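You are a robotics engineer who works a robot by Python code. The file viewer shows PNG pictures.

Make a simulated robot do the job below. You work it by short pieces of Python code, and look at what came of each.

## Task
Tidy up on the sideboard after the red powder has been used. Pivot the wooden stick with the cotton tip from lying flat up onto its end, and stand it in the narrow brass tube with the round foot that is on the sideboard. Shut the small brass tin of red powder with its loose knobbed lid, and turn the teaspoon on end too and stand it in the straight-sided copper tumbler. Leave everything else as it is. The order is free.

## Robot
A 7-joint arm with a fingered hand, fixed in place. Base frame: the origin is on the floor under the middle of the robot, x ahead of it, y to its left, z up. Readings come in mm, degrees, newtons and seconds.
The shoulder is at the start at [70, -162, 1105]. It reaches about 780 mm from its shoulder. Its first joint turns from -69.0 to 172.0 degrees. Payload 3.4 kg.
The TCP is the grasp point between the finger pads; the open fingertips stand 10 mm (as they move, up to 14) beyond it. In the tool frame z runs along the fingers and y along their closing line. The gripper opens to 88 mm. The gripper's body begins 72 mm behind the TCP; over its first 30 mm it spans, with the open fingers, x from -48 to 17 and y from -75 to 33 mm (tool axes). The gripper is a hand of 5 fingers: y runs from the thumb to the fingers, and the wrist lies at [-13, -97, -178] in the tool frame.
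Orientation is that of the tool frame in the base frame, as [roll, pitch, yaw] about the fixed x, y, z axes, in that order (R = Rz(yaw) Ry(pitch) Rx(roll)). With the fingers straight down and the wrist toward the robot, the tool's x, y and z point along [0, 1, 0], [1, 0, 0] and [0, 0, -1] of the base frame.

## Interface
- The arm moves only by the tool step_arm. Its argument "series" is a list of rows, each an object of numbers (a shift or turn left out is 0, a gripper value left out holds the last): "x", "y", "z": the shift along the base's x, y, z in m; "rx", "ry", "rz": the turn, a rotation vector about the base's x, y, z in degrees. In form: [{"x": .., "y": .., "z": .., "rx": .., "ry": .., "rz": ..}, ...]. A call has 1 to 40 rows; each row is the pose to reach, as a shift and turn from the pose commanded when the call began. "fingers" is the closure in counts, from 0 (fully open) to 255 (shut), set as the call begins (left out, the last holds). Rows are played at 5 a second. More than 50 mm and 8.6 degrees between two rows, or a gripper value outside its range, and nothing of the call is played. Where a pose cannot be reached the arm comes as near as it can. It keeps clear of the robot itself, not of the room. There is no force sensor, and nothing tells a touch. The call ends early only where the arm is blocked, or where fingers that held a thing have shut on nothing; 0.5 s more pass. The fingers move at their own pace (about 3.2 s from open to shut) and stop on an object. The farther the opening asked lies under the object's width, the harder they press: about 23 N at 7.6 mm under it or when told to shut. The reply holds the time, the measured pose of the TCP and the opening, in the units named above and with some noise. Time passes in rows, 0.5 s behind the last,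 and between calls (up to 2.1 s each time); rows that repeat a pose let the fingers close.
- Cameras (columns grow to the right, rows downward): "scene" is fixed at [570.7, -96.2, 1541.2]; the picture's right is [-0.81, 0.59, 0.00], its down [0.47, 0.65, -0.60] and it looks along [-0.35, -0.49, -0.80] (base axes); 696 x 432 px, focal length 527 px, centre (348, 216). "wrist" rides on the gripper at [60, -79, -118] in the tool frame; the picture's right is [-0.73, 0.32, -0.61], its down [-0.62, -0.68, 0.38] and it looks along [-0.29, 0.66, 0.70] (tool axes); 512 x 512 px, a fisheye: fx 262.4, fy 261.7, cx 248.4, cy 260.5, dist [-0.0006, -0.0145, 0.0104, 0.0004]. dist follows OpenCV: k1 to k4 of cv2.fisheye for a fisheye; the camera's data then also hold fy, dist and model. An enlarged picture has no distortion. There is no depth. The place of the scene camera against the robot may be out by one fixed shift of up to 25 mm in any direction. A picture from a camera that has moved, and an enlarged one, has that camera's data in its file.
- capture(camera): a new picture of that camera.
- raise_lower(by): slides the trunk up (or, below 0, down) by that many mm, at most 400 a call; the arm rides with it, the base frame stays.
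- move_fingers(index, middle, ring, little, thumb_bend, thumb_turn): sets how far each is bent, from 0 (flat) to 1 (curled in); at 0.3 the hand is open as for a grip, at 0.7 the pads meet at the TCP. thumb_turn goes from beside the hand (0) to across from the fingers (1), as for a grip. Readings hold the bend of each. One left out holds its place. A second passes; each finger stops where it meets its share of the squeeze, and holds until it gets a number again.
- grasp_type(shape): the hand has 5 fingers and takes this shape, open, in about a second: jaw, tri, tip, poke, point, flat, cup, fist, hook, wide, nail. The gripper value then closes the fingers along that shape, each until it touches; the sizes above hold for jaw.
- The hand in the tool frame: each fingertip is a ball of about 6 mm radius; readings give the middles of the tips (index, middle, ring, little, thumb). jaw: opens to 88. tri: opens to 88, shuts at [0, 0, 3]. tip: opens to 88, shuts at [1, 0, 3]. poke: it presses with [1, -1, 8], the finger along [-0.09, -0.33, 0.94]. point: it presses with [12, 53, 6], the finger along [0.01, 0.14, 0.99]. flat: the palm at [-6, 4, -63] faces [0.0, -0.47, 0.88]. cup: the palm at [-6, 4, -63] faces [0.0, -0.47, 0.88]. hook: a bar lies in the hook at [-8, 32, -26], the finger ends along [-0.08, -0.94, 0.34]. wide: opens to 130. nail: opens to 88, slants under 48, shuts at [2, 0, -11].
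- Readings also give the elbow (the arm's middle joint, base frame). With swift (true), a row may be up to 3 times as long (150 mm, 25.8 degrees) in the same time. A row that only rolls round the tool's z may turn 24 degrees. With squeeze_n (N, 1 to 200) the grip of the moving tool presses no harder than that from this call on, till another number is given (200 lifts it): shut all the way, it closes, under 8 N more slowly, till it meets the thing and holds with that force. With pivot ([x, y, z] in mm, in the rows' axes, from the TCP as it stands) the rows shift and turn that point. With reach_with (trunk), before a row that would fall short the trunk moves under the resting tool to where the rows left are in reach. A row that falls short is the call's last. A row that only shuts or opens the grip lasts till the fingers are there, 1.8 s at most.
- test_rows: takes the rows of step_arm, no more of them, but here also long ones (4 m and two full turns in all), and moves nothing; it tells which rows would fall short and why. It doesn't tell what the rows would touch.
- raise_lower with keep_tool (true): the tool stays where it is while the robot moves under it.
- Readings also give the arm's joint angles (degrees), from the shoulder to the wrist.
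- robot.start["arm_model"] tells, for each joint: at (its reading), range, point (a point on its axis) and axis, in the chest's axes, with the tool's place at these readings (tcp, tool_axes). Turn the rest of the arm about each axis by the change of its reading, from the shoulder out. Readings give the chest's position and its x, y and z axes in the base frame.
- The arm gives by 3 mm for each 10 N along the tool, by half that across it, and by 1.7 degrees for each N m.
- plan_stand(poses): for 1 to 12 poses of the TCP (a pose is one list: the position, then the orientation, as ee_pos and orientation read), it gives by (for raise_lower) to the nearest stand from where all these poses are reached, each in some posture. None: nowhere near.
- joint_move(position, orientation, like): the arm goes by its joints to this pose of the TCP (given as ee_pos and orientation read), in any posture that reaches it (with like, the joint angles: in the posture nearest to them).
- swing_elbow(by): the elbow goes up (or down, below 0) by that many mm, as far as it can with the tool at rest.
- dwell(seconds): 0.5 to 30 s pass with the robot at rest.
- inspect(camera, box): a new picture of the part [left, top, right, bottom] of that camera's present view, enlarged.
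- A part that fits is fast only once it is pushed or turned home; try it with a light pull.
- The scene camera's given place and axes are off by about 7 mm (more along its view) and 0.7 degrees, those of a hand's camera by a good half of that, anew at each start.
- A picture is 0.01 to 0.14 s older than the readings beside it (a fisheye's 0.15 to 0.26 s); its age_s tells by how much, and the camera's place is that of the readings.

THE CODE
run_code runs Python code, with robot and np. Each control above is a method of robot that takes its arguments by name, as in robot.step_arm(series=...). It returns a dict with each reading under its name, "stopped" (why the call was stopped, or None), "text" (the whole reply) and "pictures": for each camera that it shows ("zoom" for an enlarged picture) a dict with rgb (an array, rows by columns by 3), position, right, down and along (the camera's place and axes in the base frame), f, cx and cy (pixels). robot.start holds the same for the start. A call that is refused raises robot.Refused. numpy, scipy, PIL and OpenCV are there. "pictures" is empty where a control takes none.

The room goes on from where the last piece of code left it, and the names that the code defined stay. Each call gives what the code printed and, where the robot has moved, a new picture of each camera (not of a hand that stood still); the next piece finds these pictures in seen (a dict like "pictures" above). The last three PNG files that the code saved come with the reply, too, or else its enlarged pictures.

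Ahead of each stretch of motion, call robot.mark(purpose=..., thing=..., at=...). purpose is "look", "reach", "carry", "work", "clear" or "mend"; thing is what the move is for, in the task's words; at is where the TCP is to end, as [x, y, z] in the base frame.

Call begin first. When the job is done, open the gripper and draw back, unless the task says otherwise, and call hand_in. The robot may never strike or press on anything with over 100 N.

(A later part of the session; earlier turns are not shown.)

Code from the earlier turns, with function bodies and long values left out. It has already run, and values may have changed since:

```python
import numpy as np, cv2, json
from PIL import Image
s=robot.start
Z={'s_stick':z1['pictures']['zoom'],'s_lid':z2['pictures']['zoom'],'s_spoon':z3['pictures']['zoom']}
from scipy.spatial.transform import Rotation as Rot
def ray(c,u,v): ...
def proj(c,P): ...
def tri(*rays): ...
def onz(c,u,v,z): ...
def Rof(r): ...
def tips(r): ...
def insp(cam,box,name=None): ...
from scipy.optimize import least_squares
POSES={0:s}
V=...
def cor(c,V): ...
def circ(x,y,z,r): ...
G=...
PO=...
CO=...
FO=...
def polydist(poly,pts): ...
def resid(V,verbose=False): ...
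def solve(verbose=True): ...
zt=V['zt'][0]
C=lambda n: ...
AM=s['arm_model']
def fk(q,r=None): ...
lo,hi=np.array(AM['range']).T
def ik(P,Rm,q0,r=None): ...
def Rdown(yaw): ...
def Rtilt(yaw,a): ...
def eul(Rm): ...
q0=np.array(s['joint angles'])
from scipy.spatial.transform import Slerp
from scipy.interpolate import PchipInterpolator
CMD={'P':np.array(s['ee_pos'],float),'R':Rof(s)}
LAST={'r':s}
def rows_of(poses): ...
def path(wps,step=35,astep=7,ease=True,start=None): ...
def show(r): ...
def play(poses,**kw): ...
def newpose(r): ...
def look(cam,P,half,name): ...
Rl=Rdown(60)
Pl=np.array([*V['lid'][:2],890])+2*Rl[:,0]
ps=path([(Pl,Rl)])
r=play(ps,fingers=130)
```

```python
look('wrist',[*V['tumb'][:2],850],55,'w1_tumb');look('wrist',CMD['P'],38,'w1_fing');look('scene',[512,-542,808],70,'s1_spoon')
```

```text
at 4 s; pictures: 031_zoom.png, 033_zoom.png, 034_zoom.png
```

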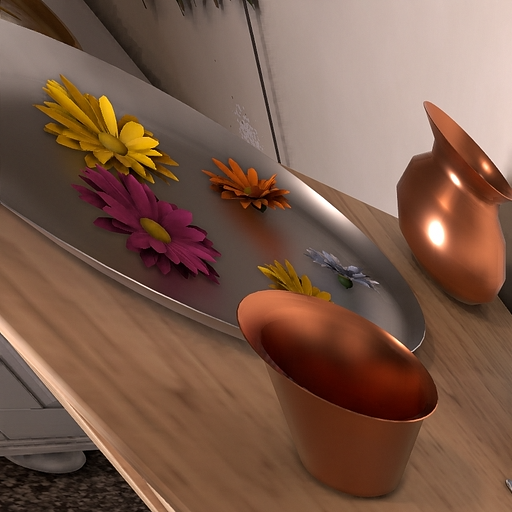

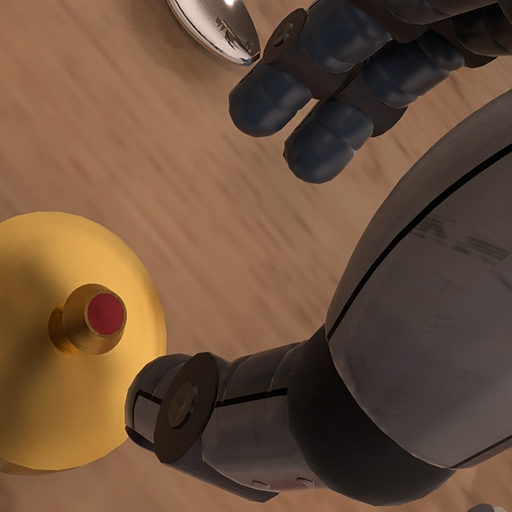

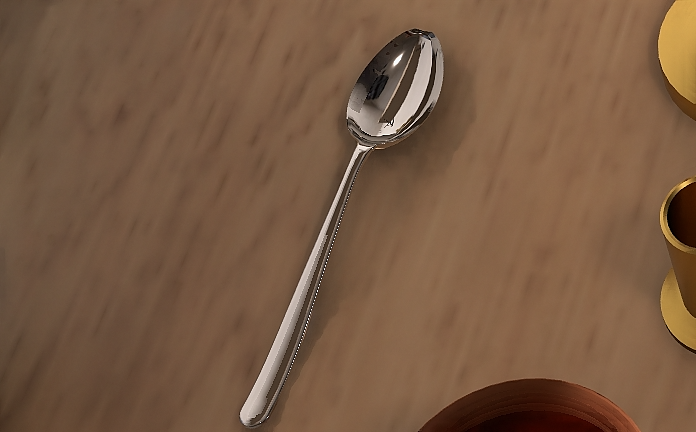

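```python
V['pn0']=np.zeros(6);V['pn1']=np.zeros(6)
V['knobw']=np.array([831.,7.3]);G['knob_w']=lambda V:[*V['lid'][:2],*V['knobw']]
V['knobn']=np.array([821.,5.7]);G['knob_n']=lambda V:[*V['lid'][:2],*V['knobn']]
V['sp_end']=np.array([565,-496,806.]);V['sp_neck']=np.array([497,-557,812.]);V['sp_tip']=np.array([462,-586,812.])
PO+=[('w1_lid','knob',330.5,207,1.5),('w1_stick','stick_c',110.5,64,1.5),('w1_stick','stick_w',357,384,2.5),
     ('w1_spoon','sp_end',125,75,3),('s1_spoon','sp_end',249,427,3),('w1_spoon','sp_neck',337,328,3),('s1_spoon','sp_neck',365,146,3),('w1_spoon','sp_tip',427,461,4),('s1_spoon','sp_tip',422,30,4)]
CO+=[('w1_lid','lid_top',[(124,235),(263,85),(403,235),(262,392)],1.5),
     ('w1_lid','lid_bot',[(102,247),(140,356),(230,398)],2),
     ('w1_lid','knob_w',[(279,214),(317,171),(317,256),(355,212)],1.5),
     ('s_lid2','knob_w',[(284,146),(384,139),(335,183)],2),
     ('w1_lid','knob_n',[(262,226),(275,251)],2),('s_lid2','knob_n',[(340,210),(302,186),(380,178)],3),
     ('w1_tube','tube_top',[(268,221),(396,241),(322,180),(343,281)],1.5),
     ('w1_tube','tube_foot',[(209,312),(290,382),(235,364)],1.5),
     ('w1_tin','tin_top',[(171,240),(378,215),(280,66),(268,393)],1.5),
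     ('w1_tin','tin_bot',[(113,225),(130,310),(135,138)],3),
     ('w1_tumb','tumb_top',[(237,314),(438,398),(270,290),(405,421)],1.5),
     ('w1_tumb','tumb_bot',[(368,498),(325,485)],2)]
FO+=[('w1_fing',0,258,107),('w1_fing',1,313,154),('w1_fing',4,165,398),('s1_hand',0,262,248),('s1_hand',1,264,208),('s1_hand',4,448,215)]
solve()
```

```text
s_stick stick_w [ 0.48 -0.46]
w_stick stick_w [-0.08 -0.04]
s_stick stick_c [-0.15  0.08]
w_stick stick_c [-0.27 -0.1 ]
s_scale T [-0.1   0.31]
w_scale T [0.47 0.34]
s_scale zero [-0.06  0.27]
w_scale zero [0.51 0.33]
s_lid2 knob [0.38 0.57]
w1_lid knob [ 0.47 -0.04]
w1_stick stick_c [0.18 0.08]
w1_stick stick_w [-0.11 -0.36]
w1_spoon sp_end [-0.55  0.1 ]
s1_spoon sp_end [-0.39 -0.47]
w1_spoon sp_neck [-0.61  0.02]
s1_spoon sp_neck [-0.32 -0.61]
w1_spoon sp_tip [-0.37 -0.02]
s1_spoon sp_tip [-0.15 -0.4 ]
s_tin tin_top [-0.24 -0.27  1.33 -0.2 ]
s_tin tin_bot [ 0.5  -0.02  1.84]
w_stick tin_top [-0.97 -0.93  0.33 -0.25]
w_stick tin_bot [-0.97 -2.15]
s_lid tube_top [ 0.6   0.15 -0.86 -1.32]
s_lid tube_foot [ 0.41 -0.89  0.12]
w_fing tube_top [ 0.36 -0.7  -0.28  0.4 ]
w_tube tube_foot [-0.04 -1.38  0.94]
s_spoon tumb_top [ 0.03  0.56 -0.15  0.07]
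w_tumb tumb_top [ 0.35  0.27  0.07 -0.07]
w_tumb tumb_bot [-1.09  0.35 -0.69]
s_lid2 lid_top [-0.55  0.03 -1.17  0.47]
s_lid2 lid_bot [ 0.87 -0.87 -1.69]
w_tube lid_top [0.49 0.45]
w_tube lid_bot [-0.07 -0.11]
w1_lid lid_top [ 0.07  0.05  0.36 -0.9 ]
w1_lid lid_bot [0.24 2.45 0.54]
w1_lid knob_w [ 0.07 -0.56  0.18  0.36]
s_lid2 knob_w [ 0.25 -0.36  0.06]
w1_lid knob_n [0.   0.42]
s_lid2 knob_n [-0.36  0.24 -0.75]
w1_tube tube_top [ 0.29  0.86  0.05 -0.6 ]
w1_tube tube_foot [-0.02  0.12  0.18]
w1_tin tin_top [ 0.13  0.55  0.48 -0.43]
w1_tin tin_bot [ 0.15  0.49 -1.62]
w1_tumb tumb_top [-0.35  0.02 -0.17 -0.55]
w1_tumb tumb_bot [1.01 0.27]
w_fing 0 mm [-0.51  0.86]
w_fing 1 mm [-0.88  1.12]
w_fing 2 mm [-1.3   1.42]
w_thumb 4 mm [-0.1  -1.59]
s_hand 0 mm [0.49 0.25]
s_hand 1 mm [ 0.67 -0.33]
s_hand 3 mm [ 0.16 -0.11]
s_hand 4 mm [-0.4   0.29]
w1_fing 0 mm [ 1.64 -1.08]
w1_fing 1 mm [ 0.65 -0.94]
w1_fing 4 mm [1.18 0.4 ]
s1_hand 0 mm [-0.77 -0.66]
s1_hand 1 mm [-0.02  0.35]
s1_hand 4 mm [-0.31 -0.22]
cost 13.125208593261352
sdt [-9.26 16.31  8.77] +- [3.08 2.54 3.3 ]
sdr [-0.05 -0.22 -0.14] +- [0.2  0.23 0.22]
wdt [2.87 1.9  6.3 ] +- [0.74 0.91 1.46]
wdr [-0.27  0.1   0.16] +- [0.2  0.16 0.21]
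zt [801.38] +- [1.47]
stick_w [ 253.13 -734.74  805.21] +- [1.15 2.14 2.05]
stick_c [ 331.3  -657.22  810.07] +- [0.89 1.68 1.87]
T [ 169.55 -907.88  823.39] +- [2.68 5.83 5.01]
zero [ 216.82 -862.77  822.31] +- [2.39 5.34 4.89]
tin [ 298.68 -568.85  825.33   26.86] +- [0.69 1.07 1.41 0.15]
tube [ 432.35 -452.29  856.26   13.41] +- [0.78 1.01 1.4  0.15]
tubefoot [19.75  2.  ] +- [0.31 1.  ]
tumb [ 520.96 -394.53  877.29   36.57] +- [1.08 1.22 1.52 0.24]
tumbfoot [24.74] +- [0.96]
lid [ 381.02 -523.    812.77   28.38] +- [0.65 1.01 1.47 0.16]
knobz [834.75] +- [1.43]
pn0 [-0.13 -0.01 -0.21 -0.    0.07 -0.06] +- [0.41 0.38 0.45 0.08 0.11 0.1 ]
pn1 [ 0.11 -0.12  0.18 -0.03 -0.04  0.02] +- [0.4  0.4  0.43 0.09 0.1  0.09]
knobw [829.86   7.51] +- [1.43 0.12]
knobn [819.85   6.02] +- [1.73 0.39]
sp_end [ 570.05 -498.26  804.07] +- [1.48 1.62 2.18]
sp_neck [ 499.49 -558.6   814.06] +- [1.27 1.76 2.29]
sp_tip [ 464.83 -587.48  813.14] +- [1.38 2.34 2.94]
at 4 s; pictures: none, as the robot has not moved
```

```python
Pg=np.array([*V['lid'][:2],832.5])-0.4*Rl[:,0]
r=play(path([(Pg,Rl)],step=20),fingers=165);newpose(r)
look('wrist',[*V['lid'][:2],822],42,'w2_lid');look('scene',[*V['lid'][:2],825],42,'s2_lid');look('wrist',[*V['tin'][:2],818],40,'w2_tin')
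```

```text
{'stopped': None, 't': 5.0, 'ee_pos': [382.4, -521.5, 832.8], 'orientation': [179.9, -0.1, 60.0], 'opening': 29.1, 'bend': [0.56, 0.56, 0.95, 0.96, 0.57, 1.0], 'fingertips': [[6.9, 20.6, 3.4], [-7.0, 20.8, 3.6], [-21.0, -5.9, -46.1], [-31.3, -7.3, -52.9], [0.2, -21.8, 3.2]], 'joint angles': [27.6, 101.2, -57.7, 103.0, 55.6, -33.0, 61.8], 'elbow': [65.7, -471.4, 1145.5], 'chest position': [-0.7, -2.6, 1105.0]}
at 5 s; pictures: scene, wrist, 037_zoom.png, 038_zoom.png, 040_zoom.png
```

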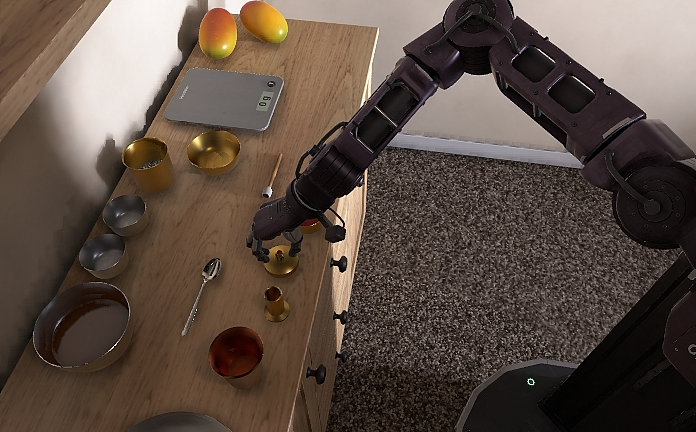

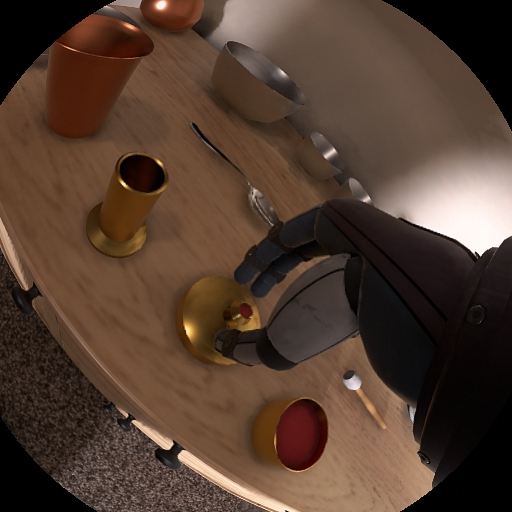

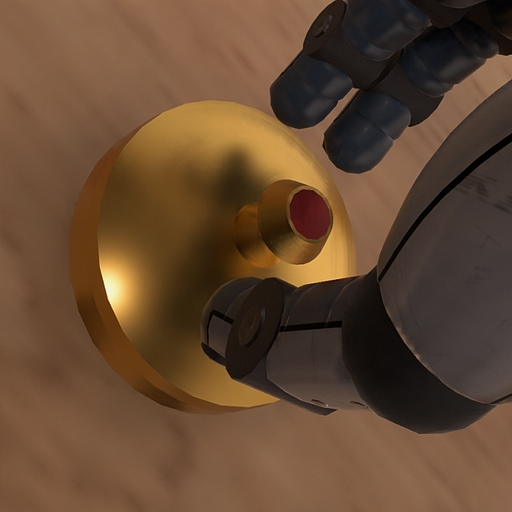

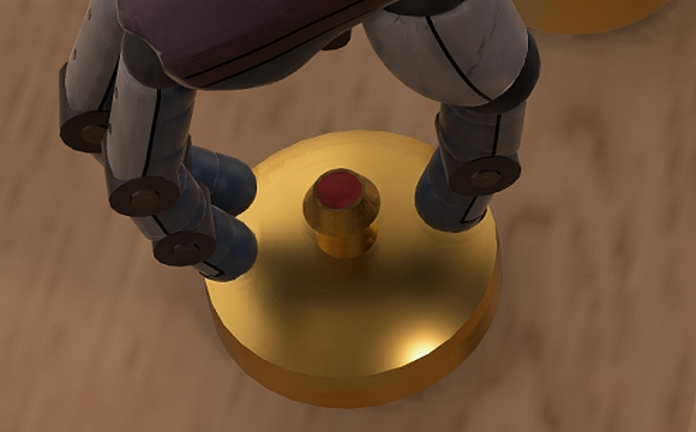

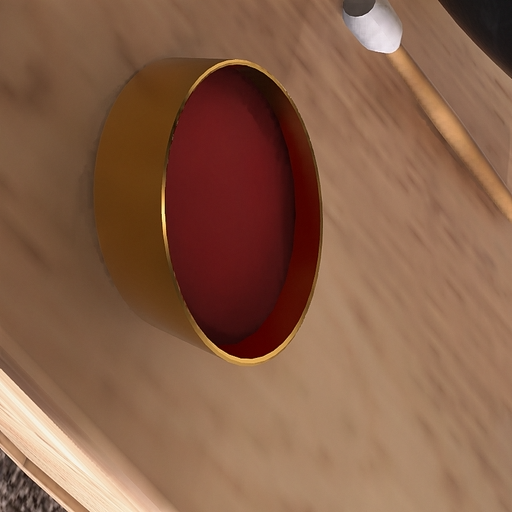

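```python
rc=robot.capture(camera='wrist');print({k:v for k,v in rc.items() if k!='pictures'})
def tool_from_cam(c):
    c0=s['pictures']['wrist'];M0=np.array([c0['right'],c0['down'],c0['along']]).T;R0=Rof(s)
    Mt=R0.T@M0;pt=R0.T@(c0['position']-np.array(s['ee_pos']))
    Rm=np.array([c['right'],c['down'],c['along']]).T@Mt.T
    return c['position']-Rm@pt,Rm
for n in ('w1','w1_lid','w1_tin','w1_fing','w2','w2_lid','w2_tin'):
    p,R_=tool_from_cam(Z[n]);print(n,p,eul(R_))
V['pn2']=np.zeros(6)
PO+=[('w2_lid','knob',310,213.5,1.5),('s2_lid','knob',339,189.5,2)]
CO+=[('w2_lid','lid_top',[(98,235),(213,100),(260,405)],1.5),('w2_lid','lid_bot',[(70,255),(205,413)],2),
     ('w2_lid','knob_w',[(258,218),(290,179),(297,264)],1.5),
     ('w2_tin','tin_top',[(161,195),(323,225),(237,59),(250,365)],1.5),('w2_tin','tin_bot',[(94,195)],3)]
FO+=[('w2_lid',0,298,101),('w2_lid',1,351,147),('w2_lid',4,240,318),('s2_lid',0,226,248),('s2_lid',1,228,186),('s2_lid',4,450,198)]
solve(False)
r=POSES[2];print('knob in tool',Rof(r).T@(np.array([*V['lid'][:2],V['knobw'][0]])-r['ee_pos']-V['pn2'][:3]))
for i,a,b in [(0,(298,101),(226,248)),(1,(351,147),(228,186)),(4,(240,318),(450,198))]:
    P,e=tri(ray(C('w2_lid'),*a),ray(C('s2_lid'),*b));print(i,Rof(r).T@(P-r['ee_pos']-V['pn2'][:3]),e[0])
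```

```text
{'stopped': None, 'text': 'taken', 'taken': ''}
w1 [ 379.84 -519.05  888.25] [179.88   0.16  59.87]
w1_lid [ 379.84 -519.05  888.25] [179.88   0.16  59.87]
w1_tin [ 379.84 -519.05  888.25] [179.88   0.16  59.87]
w1_fing [ 379.84 -519.05  888.25] [179.88   0.16  59.87]
w2 [ 381.39 -522.24  833.09] [180.    -0.01  59.85]
w2_lid [ 381.39 -522.24  833.09] [180.    -0.01  59.85]
w2_tin [ 381.39 -522.24  833.09] [180.    -0.01  59.85]
cost 15.432638548492289
sdt [-9.14 16.12  8.87] +- [2.92 2.34 3.08]
sdr [-0.07 -0.19 -0.2 ] +- [0.19 0.21 0.21]
wdt [2.25 2.21 6.08] +- [0.64 0.75 1.27]
wdr [-0.23  0.09  0.16] +- [0.17 0.15 0.2 ]
zt [801.21] +- [1.21]
stick_w [ 253.18 -734.35  805.07] +- [1.02 1.99 1.87]
stick_c [ 331.29 -656.83  809.96] +- [0.73 1.52 1.68]
T [ 169.7  -907.51  823.12] +- [2.59 5.65 4.86]
zero [ 216.94 -862.39  822.05] +- [2.3  5.18 4.75]
tin [ 298.62 -568.54  825.15   26.86] +- [0.55 0.89 1.17 0.14]
tube [ 432.23 -451.9   856.11   13.42] +- [0.64 0.85 1.2  0.15]
tubefoot [19.74  2.  ] +- [0.3 1. ]
tumb [ 520.83 -394.09  877.21   36.58] +- [0.96 1.06 1.29 0.23]
tumbfoot [24.67] +- [0.93]
lid [ 380.93 -522.64  812.69   28.38] +- [0.47 0.82 1.2  0.14]
knobz [834.6] +- [1.15]
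pn0 [-0.06 -0.09 -0.13 -0.02  0.04 -0.06] +- [0.39 0.39 0.41 0.08 0.1  0.09]
pn1 [ 0.17 -0.28  0.32 -0.05 -0.06  0.02] +- [0.36 0.41 0.42 0.1  0.1  0.08]
knobw [829.77   7.49] +- [1.16 0.1 ]
knobn [819.72   6.01] +- [1.52 0.39]
sp_end [ 569.93 -497.76  804.04] +- [1.3  1.46 1.95]
sp_neck [ 499.41 -558.13  814.  ] +- [1.12 1.62 2.1 ]
sp_tip [ 464.77 -587.02  813.07] +- [1.25 2.22 2.79]
pn2 [-0.07  0.26 -0.16  0.05  0.01  0.  ] +- [0.34 0.41 0.39 0.1  0.09 0.09]
knob in tool [-1.92 -0.52  2.86]
0 [ 6.16 21.51  3.28] 0.3990376719597059
1 [-8.06 21.12  3.49] 0.39554316784244364
4 [  0.94 -21.54   0.44] 0.4623323189730233
at 5 s; pictures: none, as the robot has not moved
```

```python
Ms=[];
for i in (0,1,2):
    c=Z['w%d'%i];r=POSES[i];R0=Rof(r);M=R0.T@np.array([c['right'],c['down'],c['along']]).T;Ms.append(M)
    print(i,R0.T@(c['position']-r['ee_pos']),eul(M))
print('seen',seen['wrist']['position'],Z['w2']['position'])
Mt=Rot.from_matrix(Ms).mean().as_matrix();pt=np.array([60,-79,-118.])
USE={'read':True}
def cor(c,V):
    c=dict(c);M=np.array([c['right'],c['down'],c['along']]).T
    if c['cam']=='scene':
        c['position']=c['position']+V['sdt'];M=M@Rot.from_rotvec(V['sdr'],degrees=True).as_matrix()
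    else:
        if USE['read']:
            r=POSES[c['pose']];R0=Rof(r);c['position']=np.array(r['ee_pos'])+R0@pt;M=R0@Mt
        c['position']=c['position']+M@V['wdt'];M=M@Rot.from_rotvec(V['wdr'],degrees=True).as_matrix()
        k='pn%s'%c.get('pose')
        if k in V:
            c['position']=c['position']+V[k][:3];M=Rot.from_rotvec(V[k][3:],degrees=True).as_matrix()@M
    c['right'],c['down'],c['along']=M.T
    return c
solve(False)
r=POSES[2];print('knob in tool',Rof(r).T@(np.array([*V['lid'][:2],V['knobw'][0]])-r['ee_pos']-V['pn2'][:3]))
for i,a,b in [(0,(298,101),(226,248)),(1,(351,147),(228,186)),(4,(240,318),(450,198))]:
    P,e=tri(ray(C('w2_lid'),*a),ray(C('s2_lid'),*b));print(i,Rof(r).T@(P-r['ee_pos']-V['pn2'][:3]),e[0])
```

```text
0 [  62.3  -78.  -117.2] [ 28.9   37.24 156.02]
1 [  62.39  -80.46 -115.08] [ 28.73  37.35 155.84]
2 [  61.54  -78.16 -117.53] [ 28.75  37.28 156.07]
seen [ 345.2 -429.2  950.3] [ 345.2 -429.2  950.3]
cost 17.722730763807753
sdt [-9.44 17.15  9.47] +- [2.95 2.32 3.1 ]
sdr [-0.05 -0.27 -0.27] +- [0.19 0.21 0.21]
wdt [0.02 1.91 6.01] +- [0.69 0.73 1.25]
wdr [-0.03  0.09  0.05] +- [0.16 0.15 0.19]
zt [801.18] +- [1.18]
stick_w [ 253.86 -734.69  805.25] +- [1.01 2.01 1.86]
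stick_c [ 331.77 -657.02  810.15] +- [0.72 1.52 1.66]
T [ 170.99 -907.42  824.15] +- [2.64 5.85 5.03]
zero [ 218.03 -862.39  822.93] +- [2.31 5.27 4.83]
tin [ 298.85 -568.94  825.18   26.89] +- [0.55 0.88 1.14 0.14]
tube [ 432.45 -451.87  856.13   13.45] +- [0.64 0.82 1.16 0.16]
tubefoot [19.8  2. ] +- [0.31 1.  ]
tumb [ 521.   -393.69  877.44   36.67] +- [0.97 1.01 1.26 0.24]
tumbfoot [24.59] +- [0.92]
lid [ 381.16 -522.86  812.54   28.47] +- [0.48 0.79 1.17 0.15]
knobz [834.47] +- [1.11]
pn0 [ 0.09  0.06  0.03  0.02 -0.03 -0.04] +- [0.39 0.38 0.38 0.08 0.1  0.09]
pn1 [-0.37  0.26 -0.82  0.06  0.09  0.05] +- [0.47 0.41 0.61 0.1  0.12 0.09]
knobw [829.64   7.52] +- [1.13 0.1 ]
knobn [819.64   6.02] +- [1.49 0.39]
sp_end [ 570.36 -497.38  804.24] +- [1.32 1.43 1.94]
sp_neck [ 499.88 -558.03  814.1 ] +- [1.13 1.59 2.08]
sp_tip [ 465.25 -587.05  813.12] +- [1.26 2.21 2.78]
pn2 [ 0.18 -0.33  0.4  -0.07 -0.03 -0.01] +- [0.39 0.45 0.57 0.12 0.1  0.09]
knob in tool [-1.61 -0.72  3.56]
0 [ 6.58 21.31  3.96] 0.43517774957073707
1 [-7.66 20.95  4.11] 0.4077400857895563
4 [  0.96 -21.76   1.58] 0.5004008168273456
at 5 s; pictures: none, as the robot has not moved
```

```python
Pg2=CMD['P']-1.3*Rl[:,0]-0.3*Rl[:,1]+[0,0,-0.3]
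r=play([(Pg2,Rl)]*5,fingers=255,squeeze_n=10);newpose(r)
look('wrist',[*V['lid'][:2],822],42,'w3_lid');look('scene',[*V['lid'][:2],825],42,'s3_lid')
print(CMD['P'],tool_from_cam(Z['w3_lid'])[0])
```

```text
{'stopped': None, 't': 6.5, 'ee_pos': [383.1, -521.9, 832.7], 'orientation': [179.9, -0.1, 60.0], 'opening': 7.7, 'bend': [0.67, 0.68, 0.97, 0.98, 0.65, 1.0], 'fingertips': [[8.0, 7.6, 3.6], [-8.1, 8.4, 3.0], [-21.0, -6.6, -49.5], [-29.7, -6.9, -53.7], [0.0, -11.1, 2.0]], 'joint angles': [27.5, 101.4, -57.9, 102.9, 55.7, -32.6, 61.8], 'elbow': [66.5, -467.2, 1147.1], 'chest position': [-0.8, -2.6, 1105.0]}
[ 379.91 -524.33  832.2 ] [ 379.78 -523.69  832.93]
at 7 s; pictures: scene, wrist, 045_zoom.png, 046_zoom.png
```

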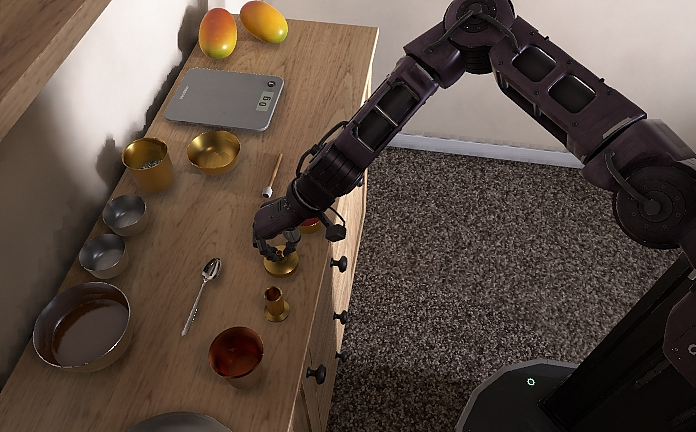

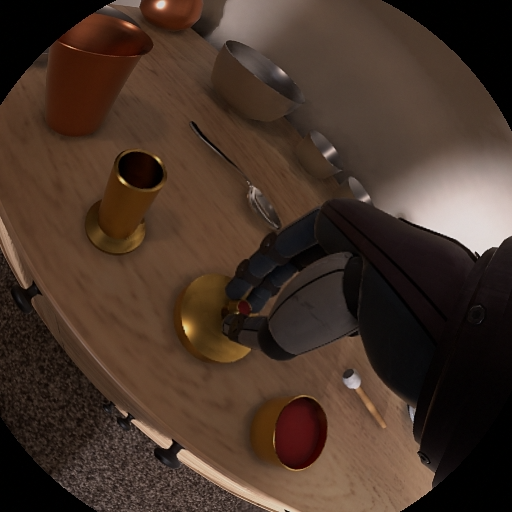

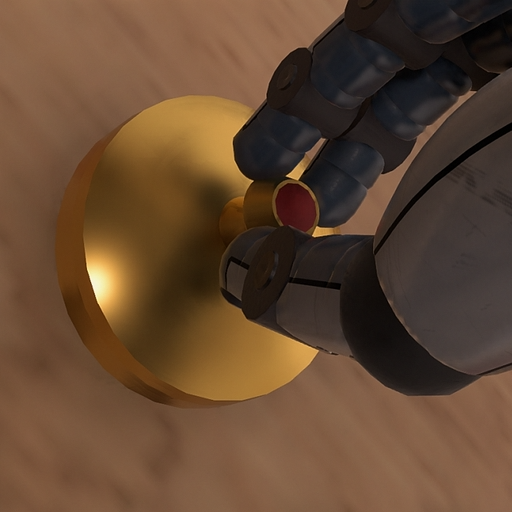

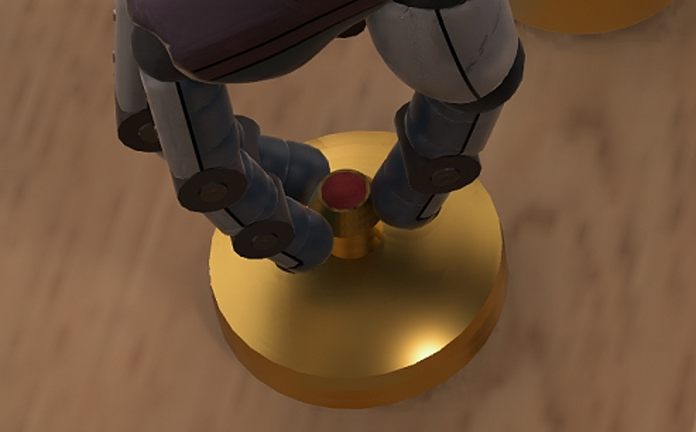

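```python
USE['read']=False
import io,contextlib
with contextlib.redirect_stdout(io.StringIO()): solve(False)
Pt=np.array([298.2,-570.6,863.])
robot.mark(purpose='carry',thing='loose knobbed lid',at=[298.2,-570.6,848.0])
P0=CMD['P'].copy()
ps=path([(P0+[0,0,18],Rl),(P0+[-18,-10,38],Rl),(Pt+[16,9,8],Rl),(Pt,Rl)],step=18)
r=play(ps);newpose(r)
look('wrist',[*V['tin'][:2],830],46,'w4_lid');look('scene',[*V['tin'][:2],830],42,'s4_lid')
print(CMD['P'],tool_from_cam(Z['w4_lid'])[0])
```

```text
{'stopped': None, 't': 8.5, 'ee_pos': [300.7, -570.6, 863.0], 'orientation': [179.8, -0.2, 60.0], 'opening': 6.1, 'bend': [0.7, 0.69, 1.0, 1.0, 0.67, 1.0], 'fingertips': [[7.7, 7.3, 2.8], [-8.2, 7.8, 2.9], [-20.9, -4.1, -55.5], [-30.9, -5.5, -60.0], [0.1, -8.8, 1.9]], 'joint angles': [26.2, 117.2, -70.4, 104.0, 71.4, -13.4, 49.2], 'elbow': [25.9, -449.5, 1214.2], 'chest position': [-1.0, -2.8, 1105.0]}
[ 298.2 -570.6  863. ] [ 297.54 -569.69  863.51]
at 9 s; pictures: scene, wrist, 050_zoom.png, 051_zoom.png
```

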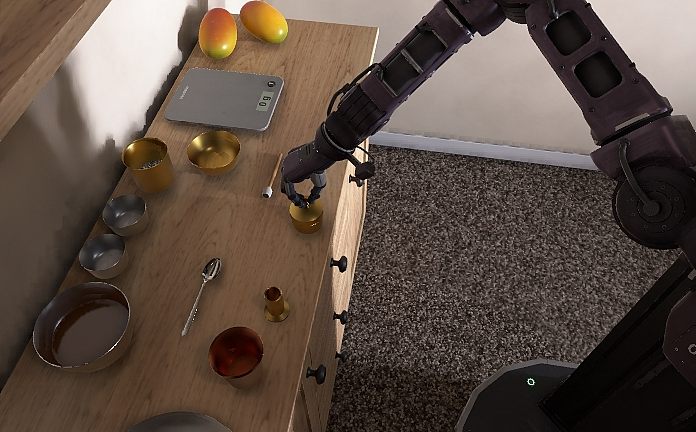

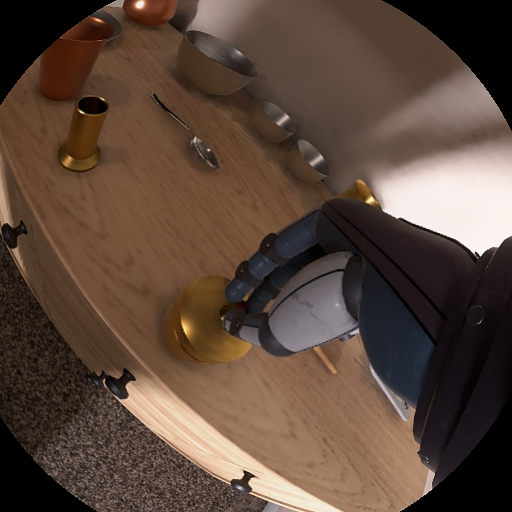

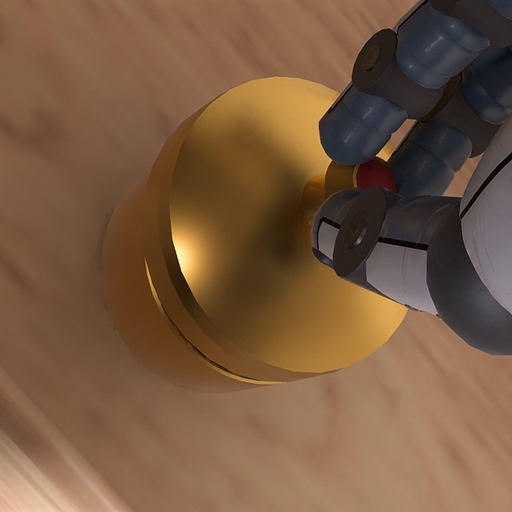

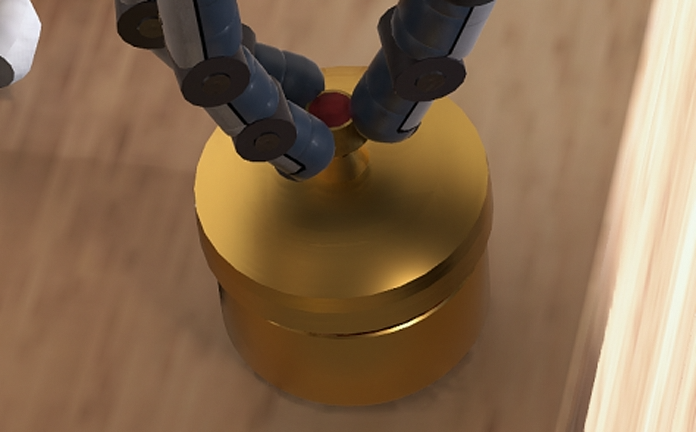

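```python
from scipy.ndimage import map_coordinates, gaussian_filter
def up(name,k=2,fn='a.png',polys=(),gamma=1.0):
    im=Z[name]['rgb'];im=(255*(im/255.)**gamma).astype(np.uint8);im=cv2.resize(im,None,fx=k,fy=k,interpolation=cv2.INTER_CUBIC);c=C(name)
    for P,col in polys:
        for u in proj(c,P)[::3]: cv2.circle(im,(int(round((u[0]+.5)*k-.5)),int(round((u[1]+.5)*k-.5))),1,col,-1)
    Image.fromarray(im).save(fn)
V['pn4']=np.zeros(6)
CO+=[('w4_lid','tin_top',[(146,268),(255,383),(185,346)],1.5),('w4_lid','tin_bot',[(103,262),(215,392)],3)]
with contextlib.redirect_stdout(io.StringIO()): solve(False)
print(V['pn4'],V['tin'],V['zt'],V['lid'])
def lidgeom(x):
    Rm=Rot.from_rotvec([x[3],x[4],0],degrees=True).as_matrix();z0=V['zt'][0];Rr=V['lid'][3]
    T=lambda P:P@Rm.T+x[:3]
    return {'top':T(circ(0,0,V['lid'][2]-z0,Rr)),'bot':T(circ(0,0,0,Rr)),'knob':T(np.array([0,0,V['knobz'][0]-z0])),'kw':T(circ(0,0,V['knobw'][0]-z0,V['knobw'][1])),'kn':T(circ(0,0,V['knobn'][0]-z0,V['knobn'][1]))}
def fitlid(obs,pts,x0):
    def f(x):
        g=lidgeom(x)
        return np.concatenate([polydist(proj(C(n),g[k]),p) for n,k,p in obs]+[proj(C(n),g['knob'])-p for n,p in pts])
    o=least_squares(f,x0,loss='soft_l1');print('lid',o.x,'res',o.fun);return o.x
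x=fitlid([('w4_lid','top',[(170,205),(278,76),(300,372)]),('w4_lid','bot',[(143,220)]),('w4_lid','kw',[(325,180)]),('w4_lid','kn',[(301,203)]),
          ('s4_lid','top',[(195,190),(488,168),(335,298),(345,66)]),('s4_lid','bot',[(345,332),(493,205)])],[('s4_lid',(330,109))],np.array([298,-569,831,0,0.]))
g=lidgeom(x);pl=[(g['top'],(0,255,0)),(g['bot'],(0,255,255)),(g['kw'],(0,255,0)),(circ(*V['tin']),(255,0,255))]
up('w4_lid',2,'a.png',pl,.7);up('s4_lid',2,'b.png',pl,.7)
```

```text
[ 0.75  0.55 -0.11  0.08 -0.07  0.05] [ 298.24 -569.04  824.77   26.99] [800.88] [ 380.92 -522.79  812.44   28.46]
lid [ 299.07 -567.64  830.79    0.99    1.8 ] res [-0.26 -0.23 -2.09 -1.17  2.96  2.58 -0.56 -0.27 -0.7  -0.56 -2.14  0.33
 -0.    0.08]
at 9 s; pictures: a.png, b.png
```

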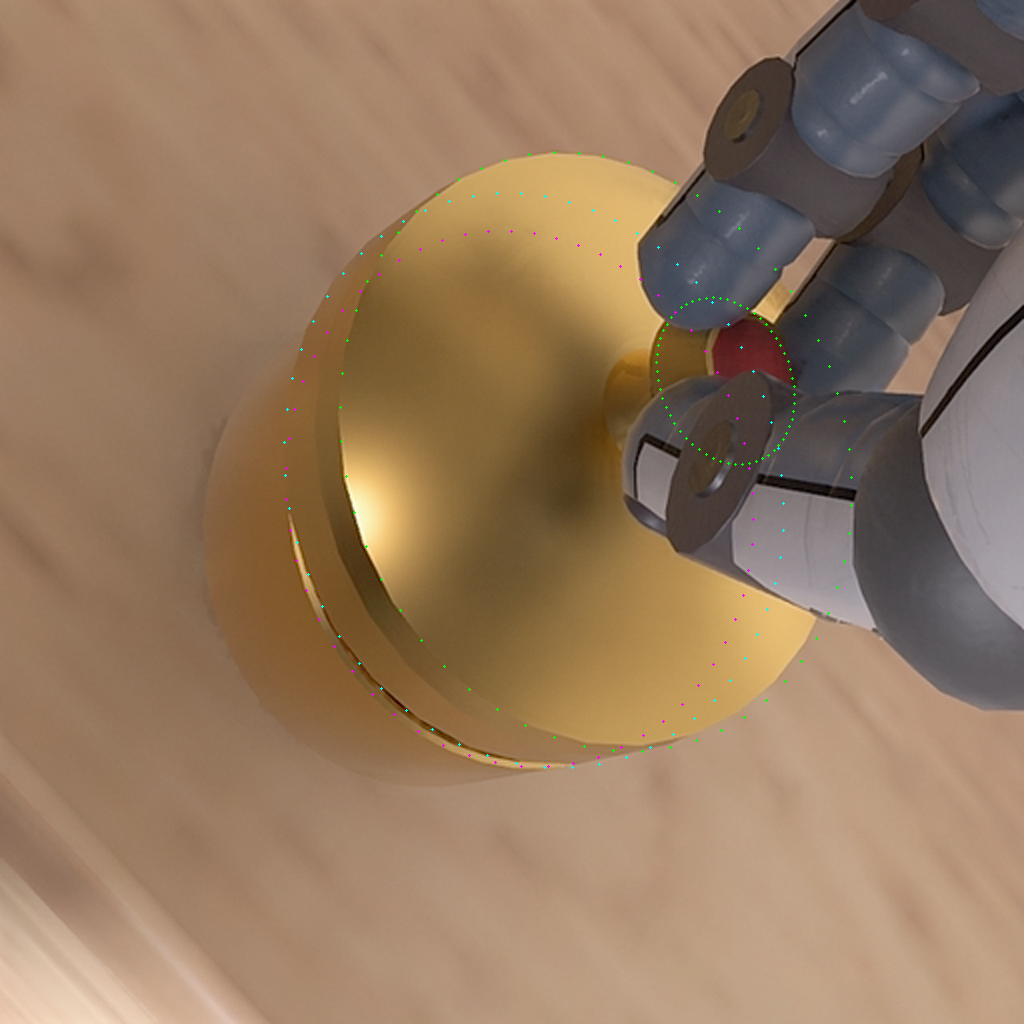

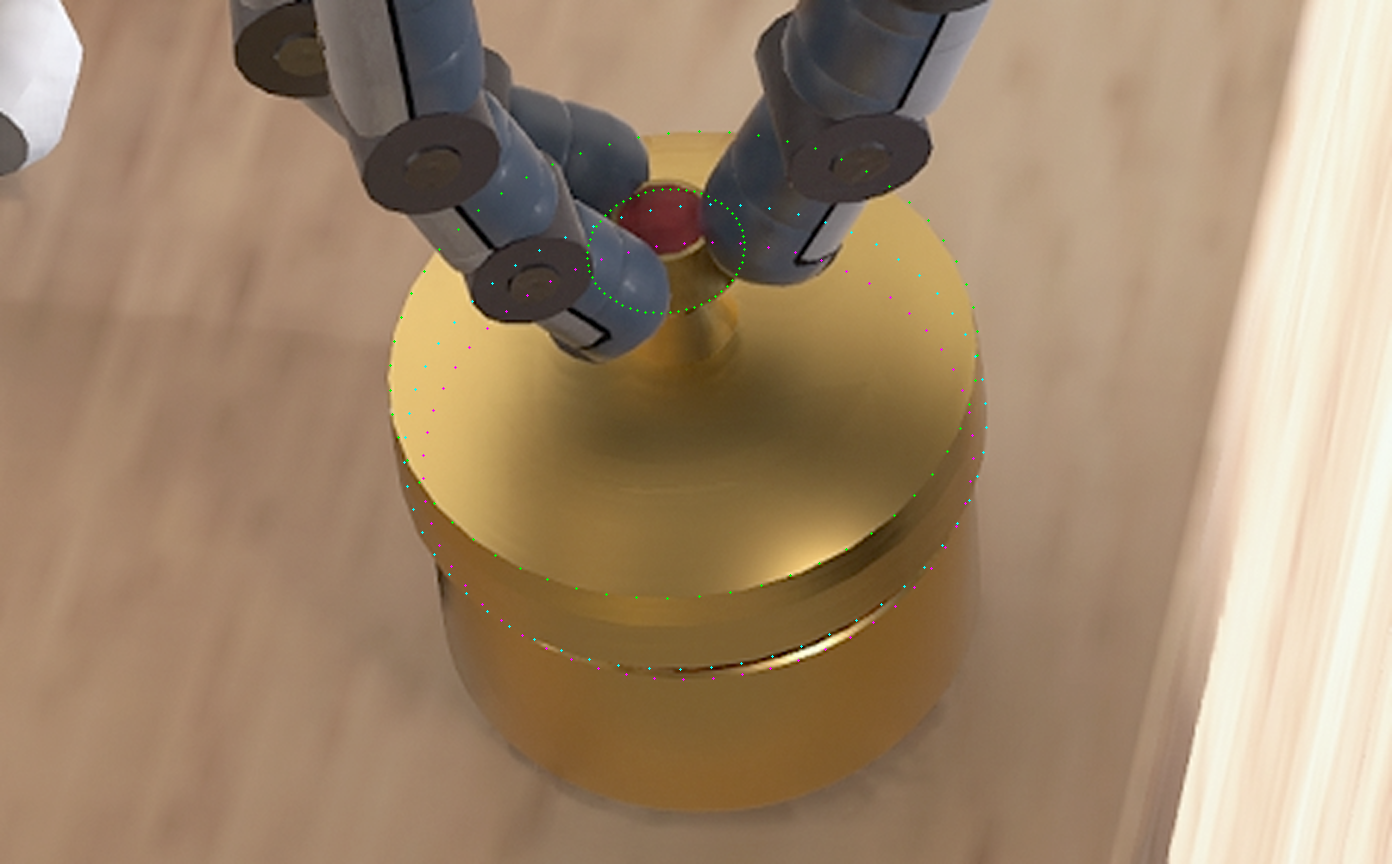

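```python
def edges(name,P3,mask=None,w=4,thr=4,stepi=4):
    c=C(name);uv=proj(c,P3);im=gaussian_filter(Z[name]['rgb'].astype(float),(.8,.8,0));out=[]
    for i in range(0,len(uv)-1,stepi):
        p=uv[i]
        if mask and not mask(*p): continue
        if not(6<p[0]<im.shape[1]-6 and 6<p[1]<im.shape[0]-6): continue
        t=uv[i+1]-uv[i-1 if i else -2];t/=np.linalg.norm(t);n=np.array([t[1],-t[0]]);ss=np.arange(-w,w+.01,.25)
        pr=0
        for o in(-2,-1,0,1,2):
            q=p+o*t+ss[:,None]*n;pr=pr+np.stack([map_coordinates(im[...,k],[q[:,1],q[:,0]],order=1) for k in range(3)],1)/5
        gr=np.linalg.norm(np.gradient(gaussian_filter(pr,(2,0),mode='nearest'),axis=0),axis=1)*4;j=gr.argmax()
        if gr[j]>thr and 3<j<len(ss)-4: out.append(tuple(p+ss[j]*n))
    return out
V['lidrb']=np.array([28.4]);G['lid_bot']=lambda V:[*V['lid'][:2],V['zt'][0],V['lidrb'][0]]
def near(name,c4):
    c=C(name);P=circ(*c4);d=c['position'][:2]-np.array(c4[:2]);a0=np.arctan2(d[1],d[0]);a=a0+np.linspace(-1.25,1.25,73)
    return np.stack([c4[0]+c4[3]*np.cos(a),c4[1]+c4[3]*np.sin(a),c4[2]+0*a],1)
auto=[('s_lid2','lid_top',None),('w1_lid','lid_top',lambda u,v:not(u>345 and v>245)),('w2_lid','lid_top',lambda u,v:u<265 and not(u>225 and 270<v<400))]
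CO2=[]
for n,f,m in auto: CO2.append((n,f,edges(n,circ(*G[f](V)),m,stepi=6),2))
CO=[o for o in CO if (o[0],o[1]) not in [(a[0],a[1]) for a in auto]]+CO2
with contextlib.redirect_stdout(io.StringIO()): solve(False)
print(V['pn4'],V['tin'],V['zt'],V['lid'],V['lidrb'],V['knobz'])
for n,f,p,_ in CO2: print(n,len(p),np.std(polydist(proj(C(n),circ(*G[f](V))),p)))
def lidgeom(x):
    Rm=Rot.from_rotvec([x[3],x[4],0],degrees=True).as_matrix();z0=V['zt'][0];Rr=V['lid'][3]
    T=lambda P:P@Rm.T+x[:3]
    return {'top':T(circ(0,0,V['lid'][2]-z0,Rr)),'bot':T(circ(0,0,0,V['lidrb'][0])),'knob':T(np.array([0,0,V['knobz'][0]-z0])),'kw':T(circ(0,0,V['knobw'][0]-z0,V['knobw'][1])),'kn':T(circ(0,0,V['knobn'][0]-z0,V['knobn'][1]))}
for it in range(2):
    g=lidgeom(x)
    ew=edges('w4_lid',g['top'],lambda u,v:u<330 or v>320,w=5);es=edges('s4_lid',g['top'],lambda u,v:v>135 or u>455)
    x=fitlid([('w4_lid','top',ew),('w4_lid','kw',[(325,180)]),('w4_lid','kn',[(301,203)]),('s4_lid','top',es),('s4_lid','bot',[(345,332),(493,205)])],[('s4_lid',(330,109))],x)
print('offset',x[:2]-V['tin'][:2],x[2]-V['tin'][2])
```

```text
[ 0.82  0.58 -0.11  0.08 -0.07  0.05] [ 298.31 -568.99  824.94   26.97] [801.09] [ 380.93 -522.87  812.36   28.44] [28.59] [834.37]
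s_lid2 28 0.3741505790575009
w1_lid 23 0.23285595395422765
w2_lid 17 0.16866627014480046
lid [ 299.26 -567.66  830.93    1.14    1.3 ] res [-0.76 -0.87 -0.94 -0.2  -0.44 -0.67 -0.15  0.34 -0.21  0.2   0.81  0.14
  0.38  0.59 -0.22 -0.53 -2.49 -2.51 -3.52 -3.53 -3.63 -3.7  -0.85  3.15
  2.37 -0.54 -0.81 -0.85 -0.43 -0.31 -0.47 -0.42 -0.17  0.04  0.49 -0.09
 -0.17  0.   -0.64 -0.69 -0.22 -0.73  1.03 -0.2  -0.18 -0.41  0.1   0.84
  0.34 -0.09 -0.21 -0.27 -0.79 -0.79 -2.06  0.53  0.28 -0.08]
lid [ 299.34 -567.56  830.84    1.45    1.11] res [-0.96 -1.29 -1.08 -0.6  -1.09 -1.06 -0.26 -0.21 -0.4   0.16  0.7   0.24
  0.49  0.48 -0.29 -0.56 -2.52 -2.45 -3.6  -3.73 -3.34 -3.44 -3.31 -2.7
 -2.61 -0.88  3.31  2.21 -0.72 -1.2  -0.9  -0.35 -0.54 -0.5  -0.21 -0.17
  0.08  0.57  0.05 -0.22  0.   -0.53 -0.53 -0.25 -0.69  1.4   0.01  0.14
  0.27  0.65  1.38  0.48  0.08  0.21 -0.39 -0.95 -0.73 -2.3   0.64  0.2
 -0.13]
offset [1.03 1.43] 5.89999906094431
at 9 s; pictures: none, as the robot has not moved
```

```python
look('wrist',[*V['tube'][:2],830],45,'w4_tube');look('wrist',V['stick_w'],35,'w4_stick');look('wrist',[*V['tin'][:2],830],46,'w4_lidb')
print(Z['w4_lidb']['cx'],Z['w4_lid']['cx'],Z['w4_lidb']['cy'],Z['w4_lid']['cy'],Z['w4_lidb']['f'],Z['w4_lid']['f'])
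```

```text
387.0 394.6 21.8 28.5 836.5 838.5
at 9 s; pictures: 054_zoom.png, 056_zoom.png, 058_zoom.png
```

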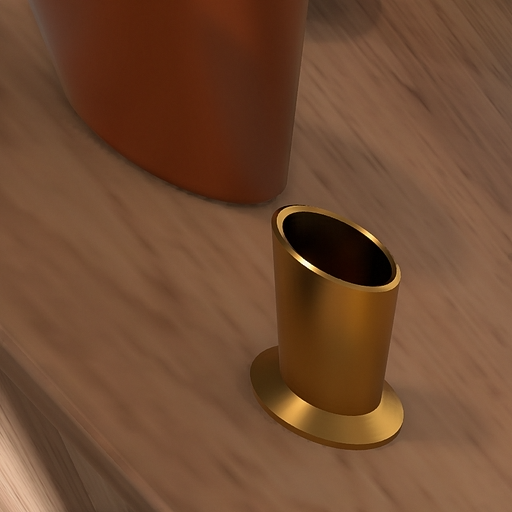

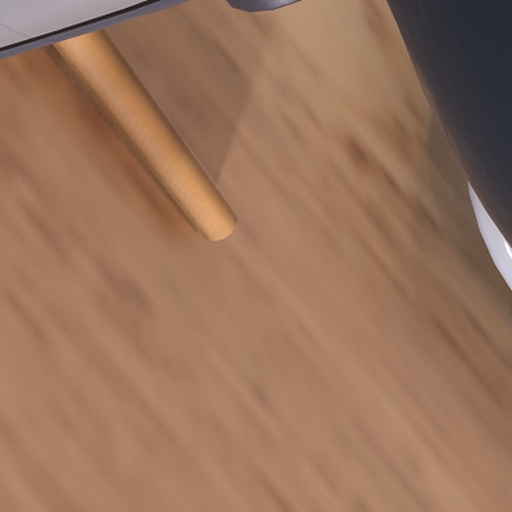

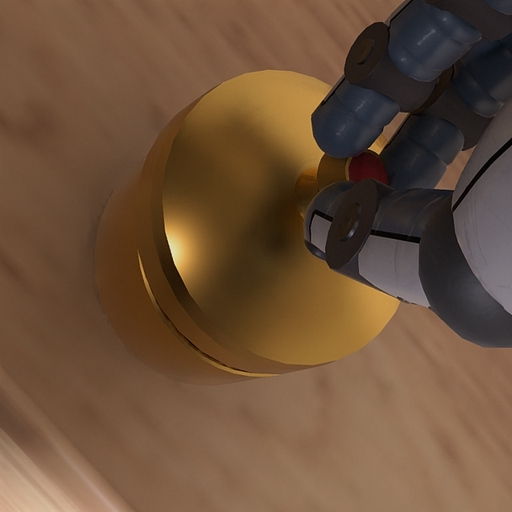

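```python
PO+=[('w4_stick','stick_w',219,225,3)]
CO+=[('w4_tube','tube_top',[(271,220),(401,275),(296,205),(377,292)],1.5),('w4_tube','tube_foot',[(250,375),(355,450),(405,411)],1.5),('w4_tube','tumb_bot',[(250,205),(150,174)],3)]
PNS=np.array([.9,.9,.9,.12,.12,.12])
def resid(V,verbose=False):
    R=[V['sdt']/14,V['sdr']/.5,V['wdt']/3,V['wdr']/.3,[V['tubefoot'][1]-2]]
    for k in V:
        if k.startswith('pn'): R.append(V[k]/PNS)
    Cc={}
    def cc(n):
        if n not in Cc: Cc[n]=cor(Z[n],V)
        return Cc[n]
    for n,f,u,v,sg in PO:
        P=G[f](V) if f in G else V[f];e=proj(cc(n),P)-[u,v];R.append(e/sg)
        if verbose: print(n,f,e)
    for n,f,pts,sg in CO:
        e=polydist(proj(cc(n),circ(*G[f](V))),pts);R.append(e/sg)
        if verbose: print(n,f,e)
    for n,i,u,v in FO:
        c=cc(n);k=c['pose'];p,R_=tool_from_cam(Z['w%d'%k]);P=p+V.get('pn%d'%k,np.zeros(6))[:3]+R_@POSES[k]['fingertips'][i]
        e=(proj(c,P)-[u,v])*((P-c['position'])@c['along'])/c['f'];R.append(e/1.5)
        if verbose: print(n,i,'mm',e)
    return np.concatenate(R)
solve(False)
for it in range(2):
    g=lidgeom(x)
    ew=edges('w4_lid',g['top'],lambda u,v:u<330 or v>320,w=5);es=edges('s4_lid',g['top'],lambda u,v:v>135 or u>455)
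    x=fitlid([('w4_lid','top',ew),('w4_lid','kw',[(325,180)]),('w4_lid','kn',[(301,203)]),('s4_lid','top',es),('s4_lid','bot',[(345,332),(493,205)])],[('s4_lid',(330,109))],x)
print('offset',x[:2]-V['tin'][:2],x[2]-V['tin'][2])
```

```text
cost 18.21845861908431
sdt [-8.15 16.08  8.37] +- [3.02 2.94 3.91]
sdr [ 0.01 -0.06 -0.26] +- [0.18 0.22 0.23]
wdt [2.11 3.17 5.52] +- [0.59 0.74 1.22]
wdr [-0.29  0.05  0.13] +- [0.2  0.17 0.2 ]
zt [800.82] +- [1.3]
stick_w [ 251.7  -734.37  804.56] +- [1.32 2.33 1.86]
stick_c [ 329.7  -657.05  809.4 ] +- [1.   1.77 1.71]
T [ 168.13 -907.37  823.33] +- [2.96 6.09 5.  ]
zero [ 215.33 -862.37  822.07] +- [2.6  5.51 4.82]
tin [ 296.97 -568.87  824.55   26.92] +- [0.81 1.1  1.24 0.17]
tube [ 430.95 -452.21  855.24   13.48] +- [0.87 0.98 1.18 0.13]
tubefoot [20.14  2.  ] +- [0.27 1.  ]
tumb [ 519.69 -394.2   876.37   36.63] +- [1.24 1.23 1.29 0.27]
tumbfoot [25.39] +- [0.88]
lid [ 379.45 -522.98  811.75   28.41] +- [0.74 0.99 1.29 0.15]
knobz [833.78] +- [1.23]
pn0 [-0.51 -0.02 -0.12  0.01  0.03 -0.03] +- [0.89 0.78 0.77 0.09 0.1  0.09]
pn1 [ 0.09 -0.91  0.15 -0.02  0.    0.02] +- [0.64 0.72 0.59 0.09 0.1  0.09]
knobw [828.94   7.5 ] +- [1.25 0.1 ]
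knobn [818.78   6.  ] +- [1.58 0.38]
sp_end [ 568.58 -497.92  802.99] +- [1.64 1.58 1.98]
sp_neck [ 498.   -558.36  813.06] +- [1.39 1.73 2.13]
sp_tip [ 463.3  -587.26  812.2 ] +- [1.47 2.32 2.81]
pn2 [-0.36 -0.14 -0.64 -0.    0.03 -0.01] +- [0.66 0.7  0.72 0.11 0.11 0.1 ]
pn4 [ 1.16  1.43  0.54  0.   -0.03 -0.01] +- [0.82 0.89 0.71 0.11 0.12 0.09]
lidrb [28.67] +- [0.29]
lid [ 298.69 -567.26  831.04    1.42    0.32] res [-1.35 -1.28  0.09  0.17  0.25  0.78  0.34 -0.05 -1.14 -0.66 -0.06 -0.13
 -0.19  0.22  2.47  1.51 -0.9  -0.54  0.03 -0.16 -0.37 -0.07 -0.01 -0.41
  5.95 -2.49  2.33 -0.   -0.1 ]
lid [ 298.21 -567.18  831.14    1.53    1.06] res [-0.67 -1.01 -0.9  -0.59 -1.07 -1.07 -0.32 -0.3   0.07  0.68  0.23  0.64
  0.31 -0.3  -0.42 -1.48 -1.98 -2.72 -2.41 -2.29 -2.32 -2.01 -1.36 -1.15
 -0.64  2.71  1.58 -0.96 -1.16 -0.85 -0.51 -0.64 -0.49 -0.06 -0.15  0.06
  0.27 -0.05 -0.14 -0.02 -0.44 -0.46 -0.54 -0.89  1.27 -0.04 -0.04  0.04
  0.47  1.    0.19 -0.2  -0.17 -0.47 -1.09 -0.76 -1.88  0.02  0.27 -0.48]
offset [1.24 1.69] 6.594019208729264
at 9 s; pictures: none, as the robot has not moved
```

```python
dR=Rot.from_rotvec([-1.4,-1.1,0],degrees=True).as_matrix()
piv=x[:3].copy();Pn=piv+dR@(CMD['P']-piv)+[-1.1,-1.5,0];Rn=dR@CMD['R'];print(Pn)
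r=play([(Pn+[0,0,-1],Rn),(Pn+[0,0,-3],Rn),(Pn+[0,0,-5.5],Rn),(Pn+[0,0,-8.5],Rn),(Pn+[0,0,-11.5],Rn)]);newpose(r)
look('wrist',[*V['tin'][:2],825],46,'w5_lid');look('scene',[*V['tin'][:2],830],42,'s5_lid')
print(CMD['P'],tool_from_cam(Z['w5_lid'])[0])
```

```text
[ 296.49 -571.32  863.07]
{'stopped': None, 't': 10.0, 'ee_pos': [298.9, -568.5, 854.7], 'orientation': [178.5, 0.4, 60.0], 'opening': 6.2, 'bend': [0.7, 0.68, 1.0, 1.0, 0.67, 1.0], 'fingertips': [[8.5, 5.8, 2.4], [-8.2, 7.8, 2.9], [-20.9, -4.1, -55.5], [-30.9, -5.5, -60.0], [0.1, -8.8, 1.9]], 'joint angles': [33.9, 115.3, -76.0, 104.7, 60.3, -15.4, 56.5], 'elbow': [16.3, -451.6, 1199.1], 'chest position': [-1.1, -2.3, 1105.1]}
[ 296.49 -571.32  851.57] [ 295.59 -569.27  852.51]
at 10 s; pictures: scene, wrist, 061_zoom.png, 062_zoom.png
```

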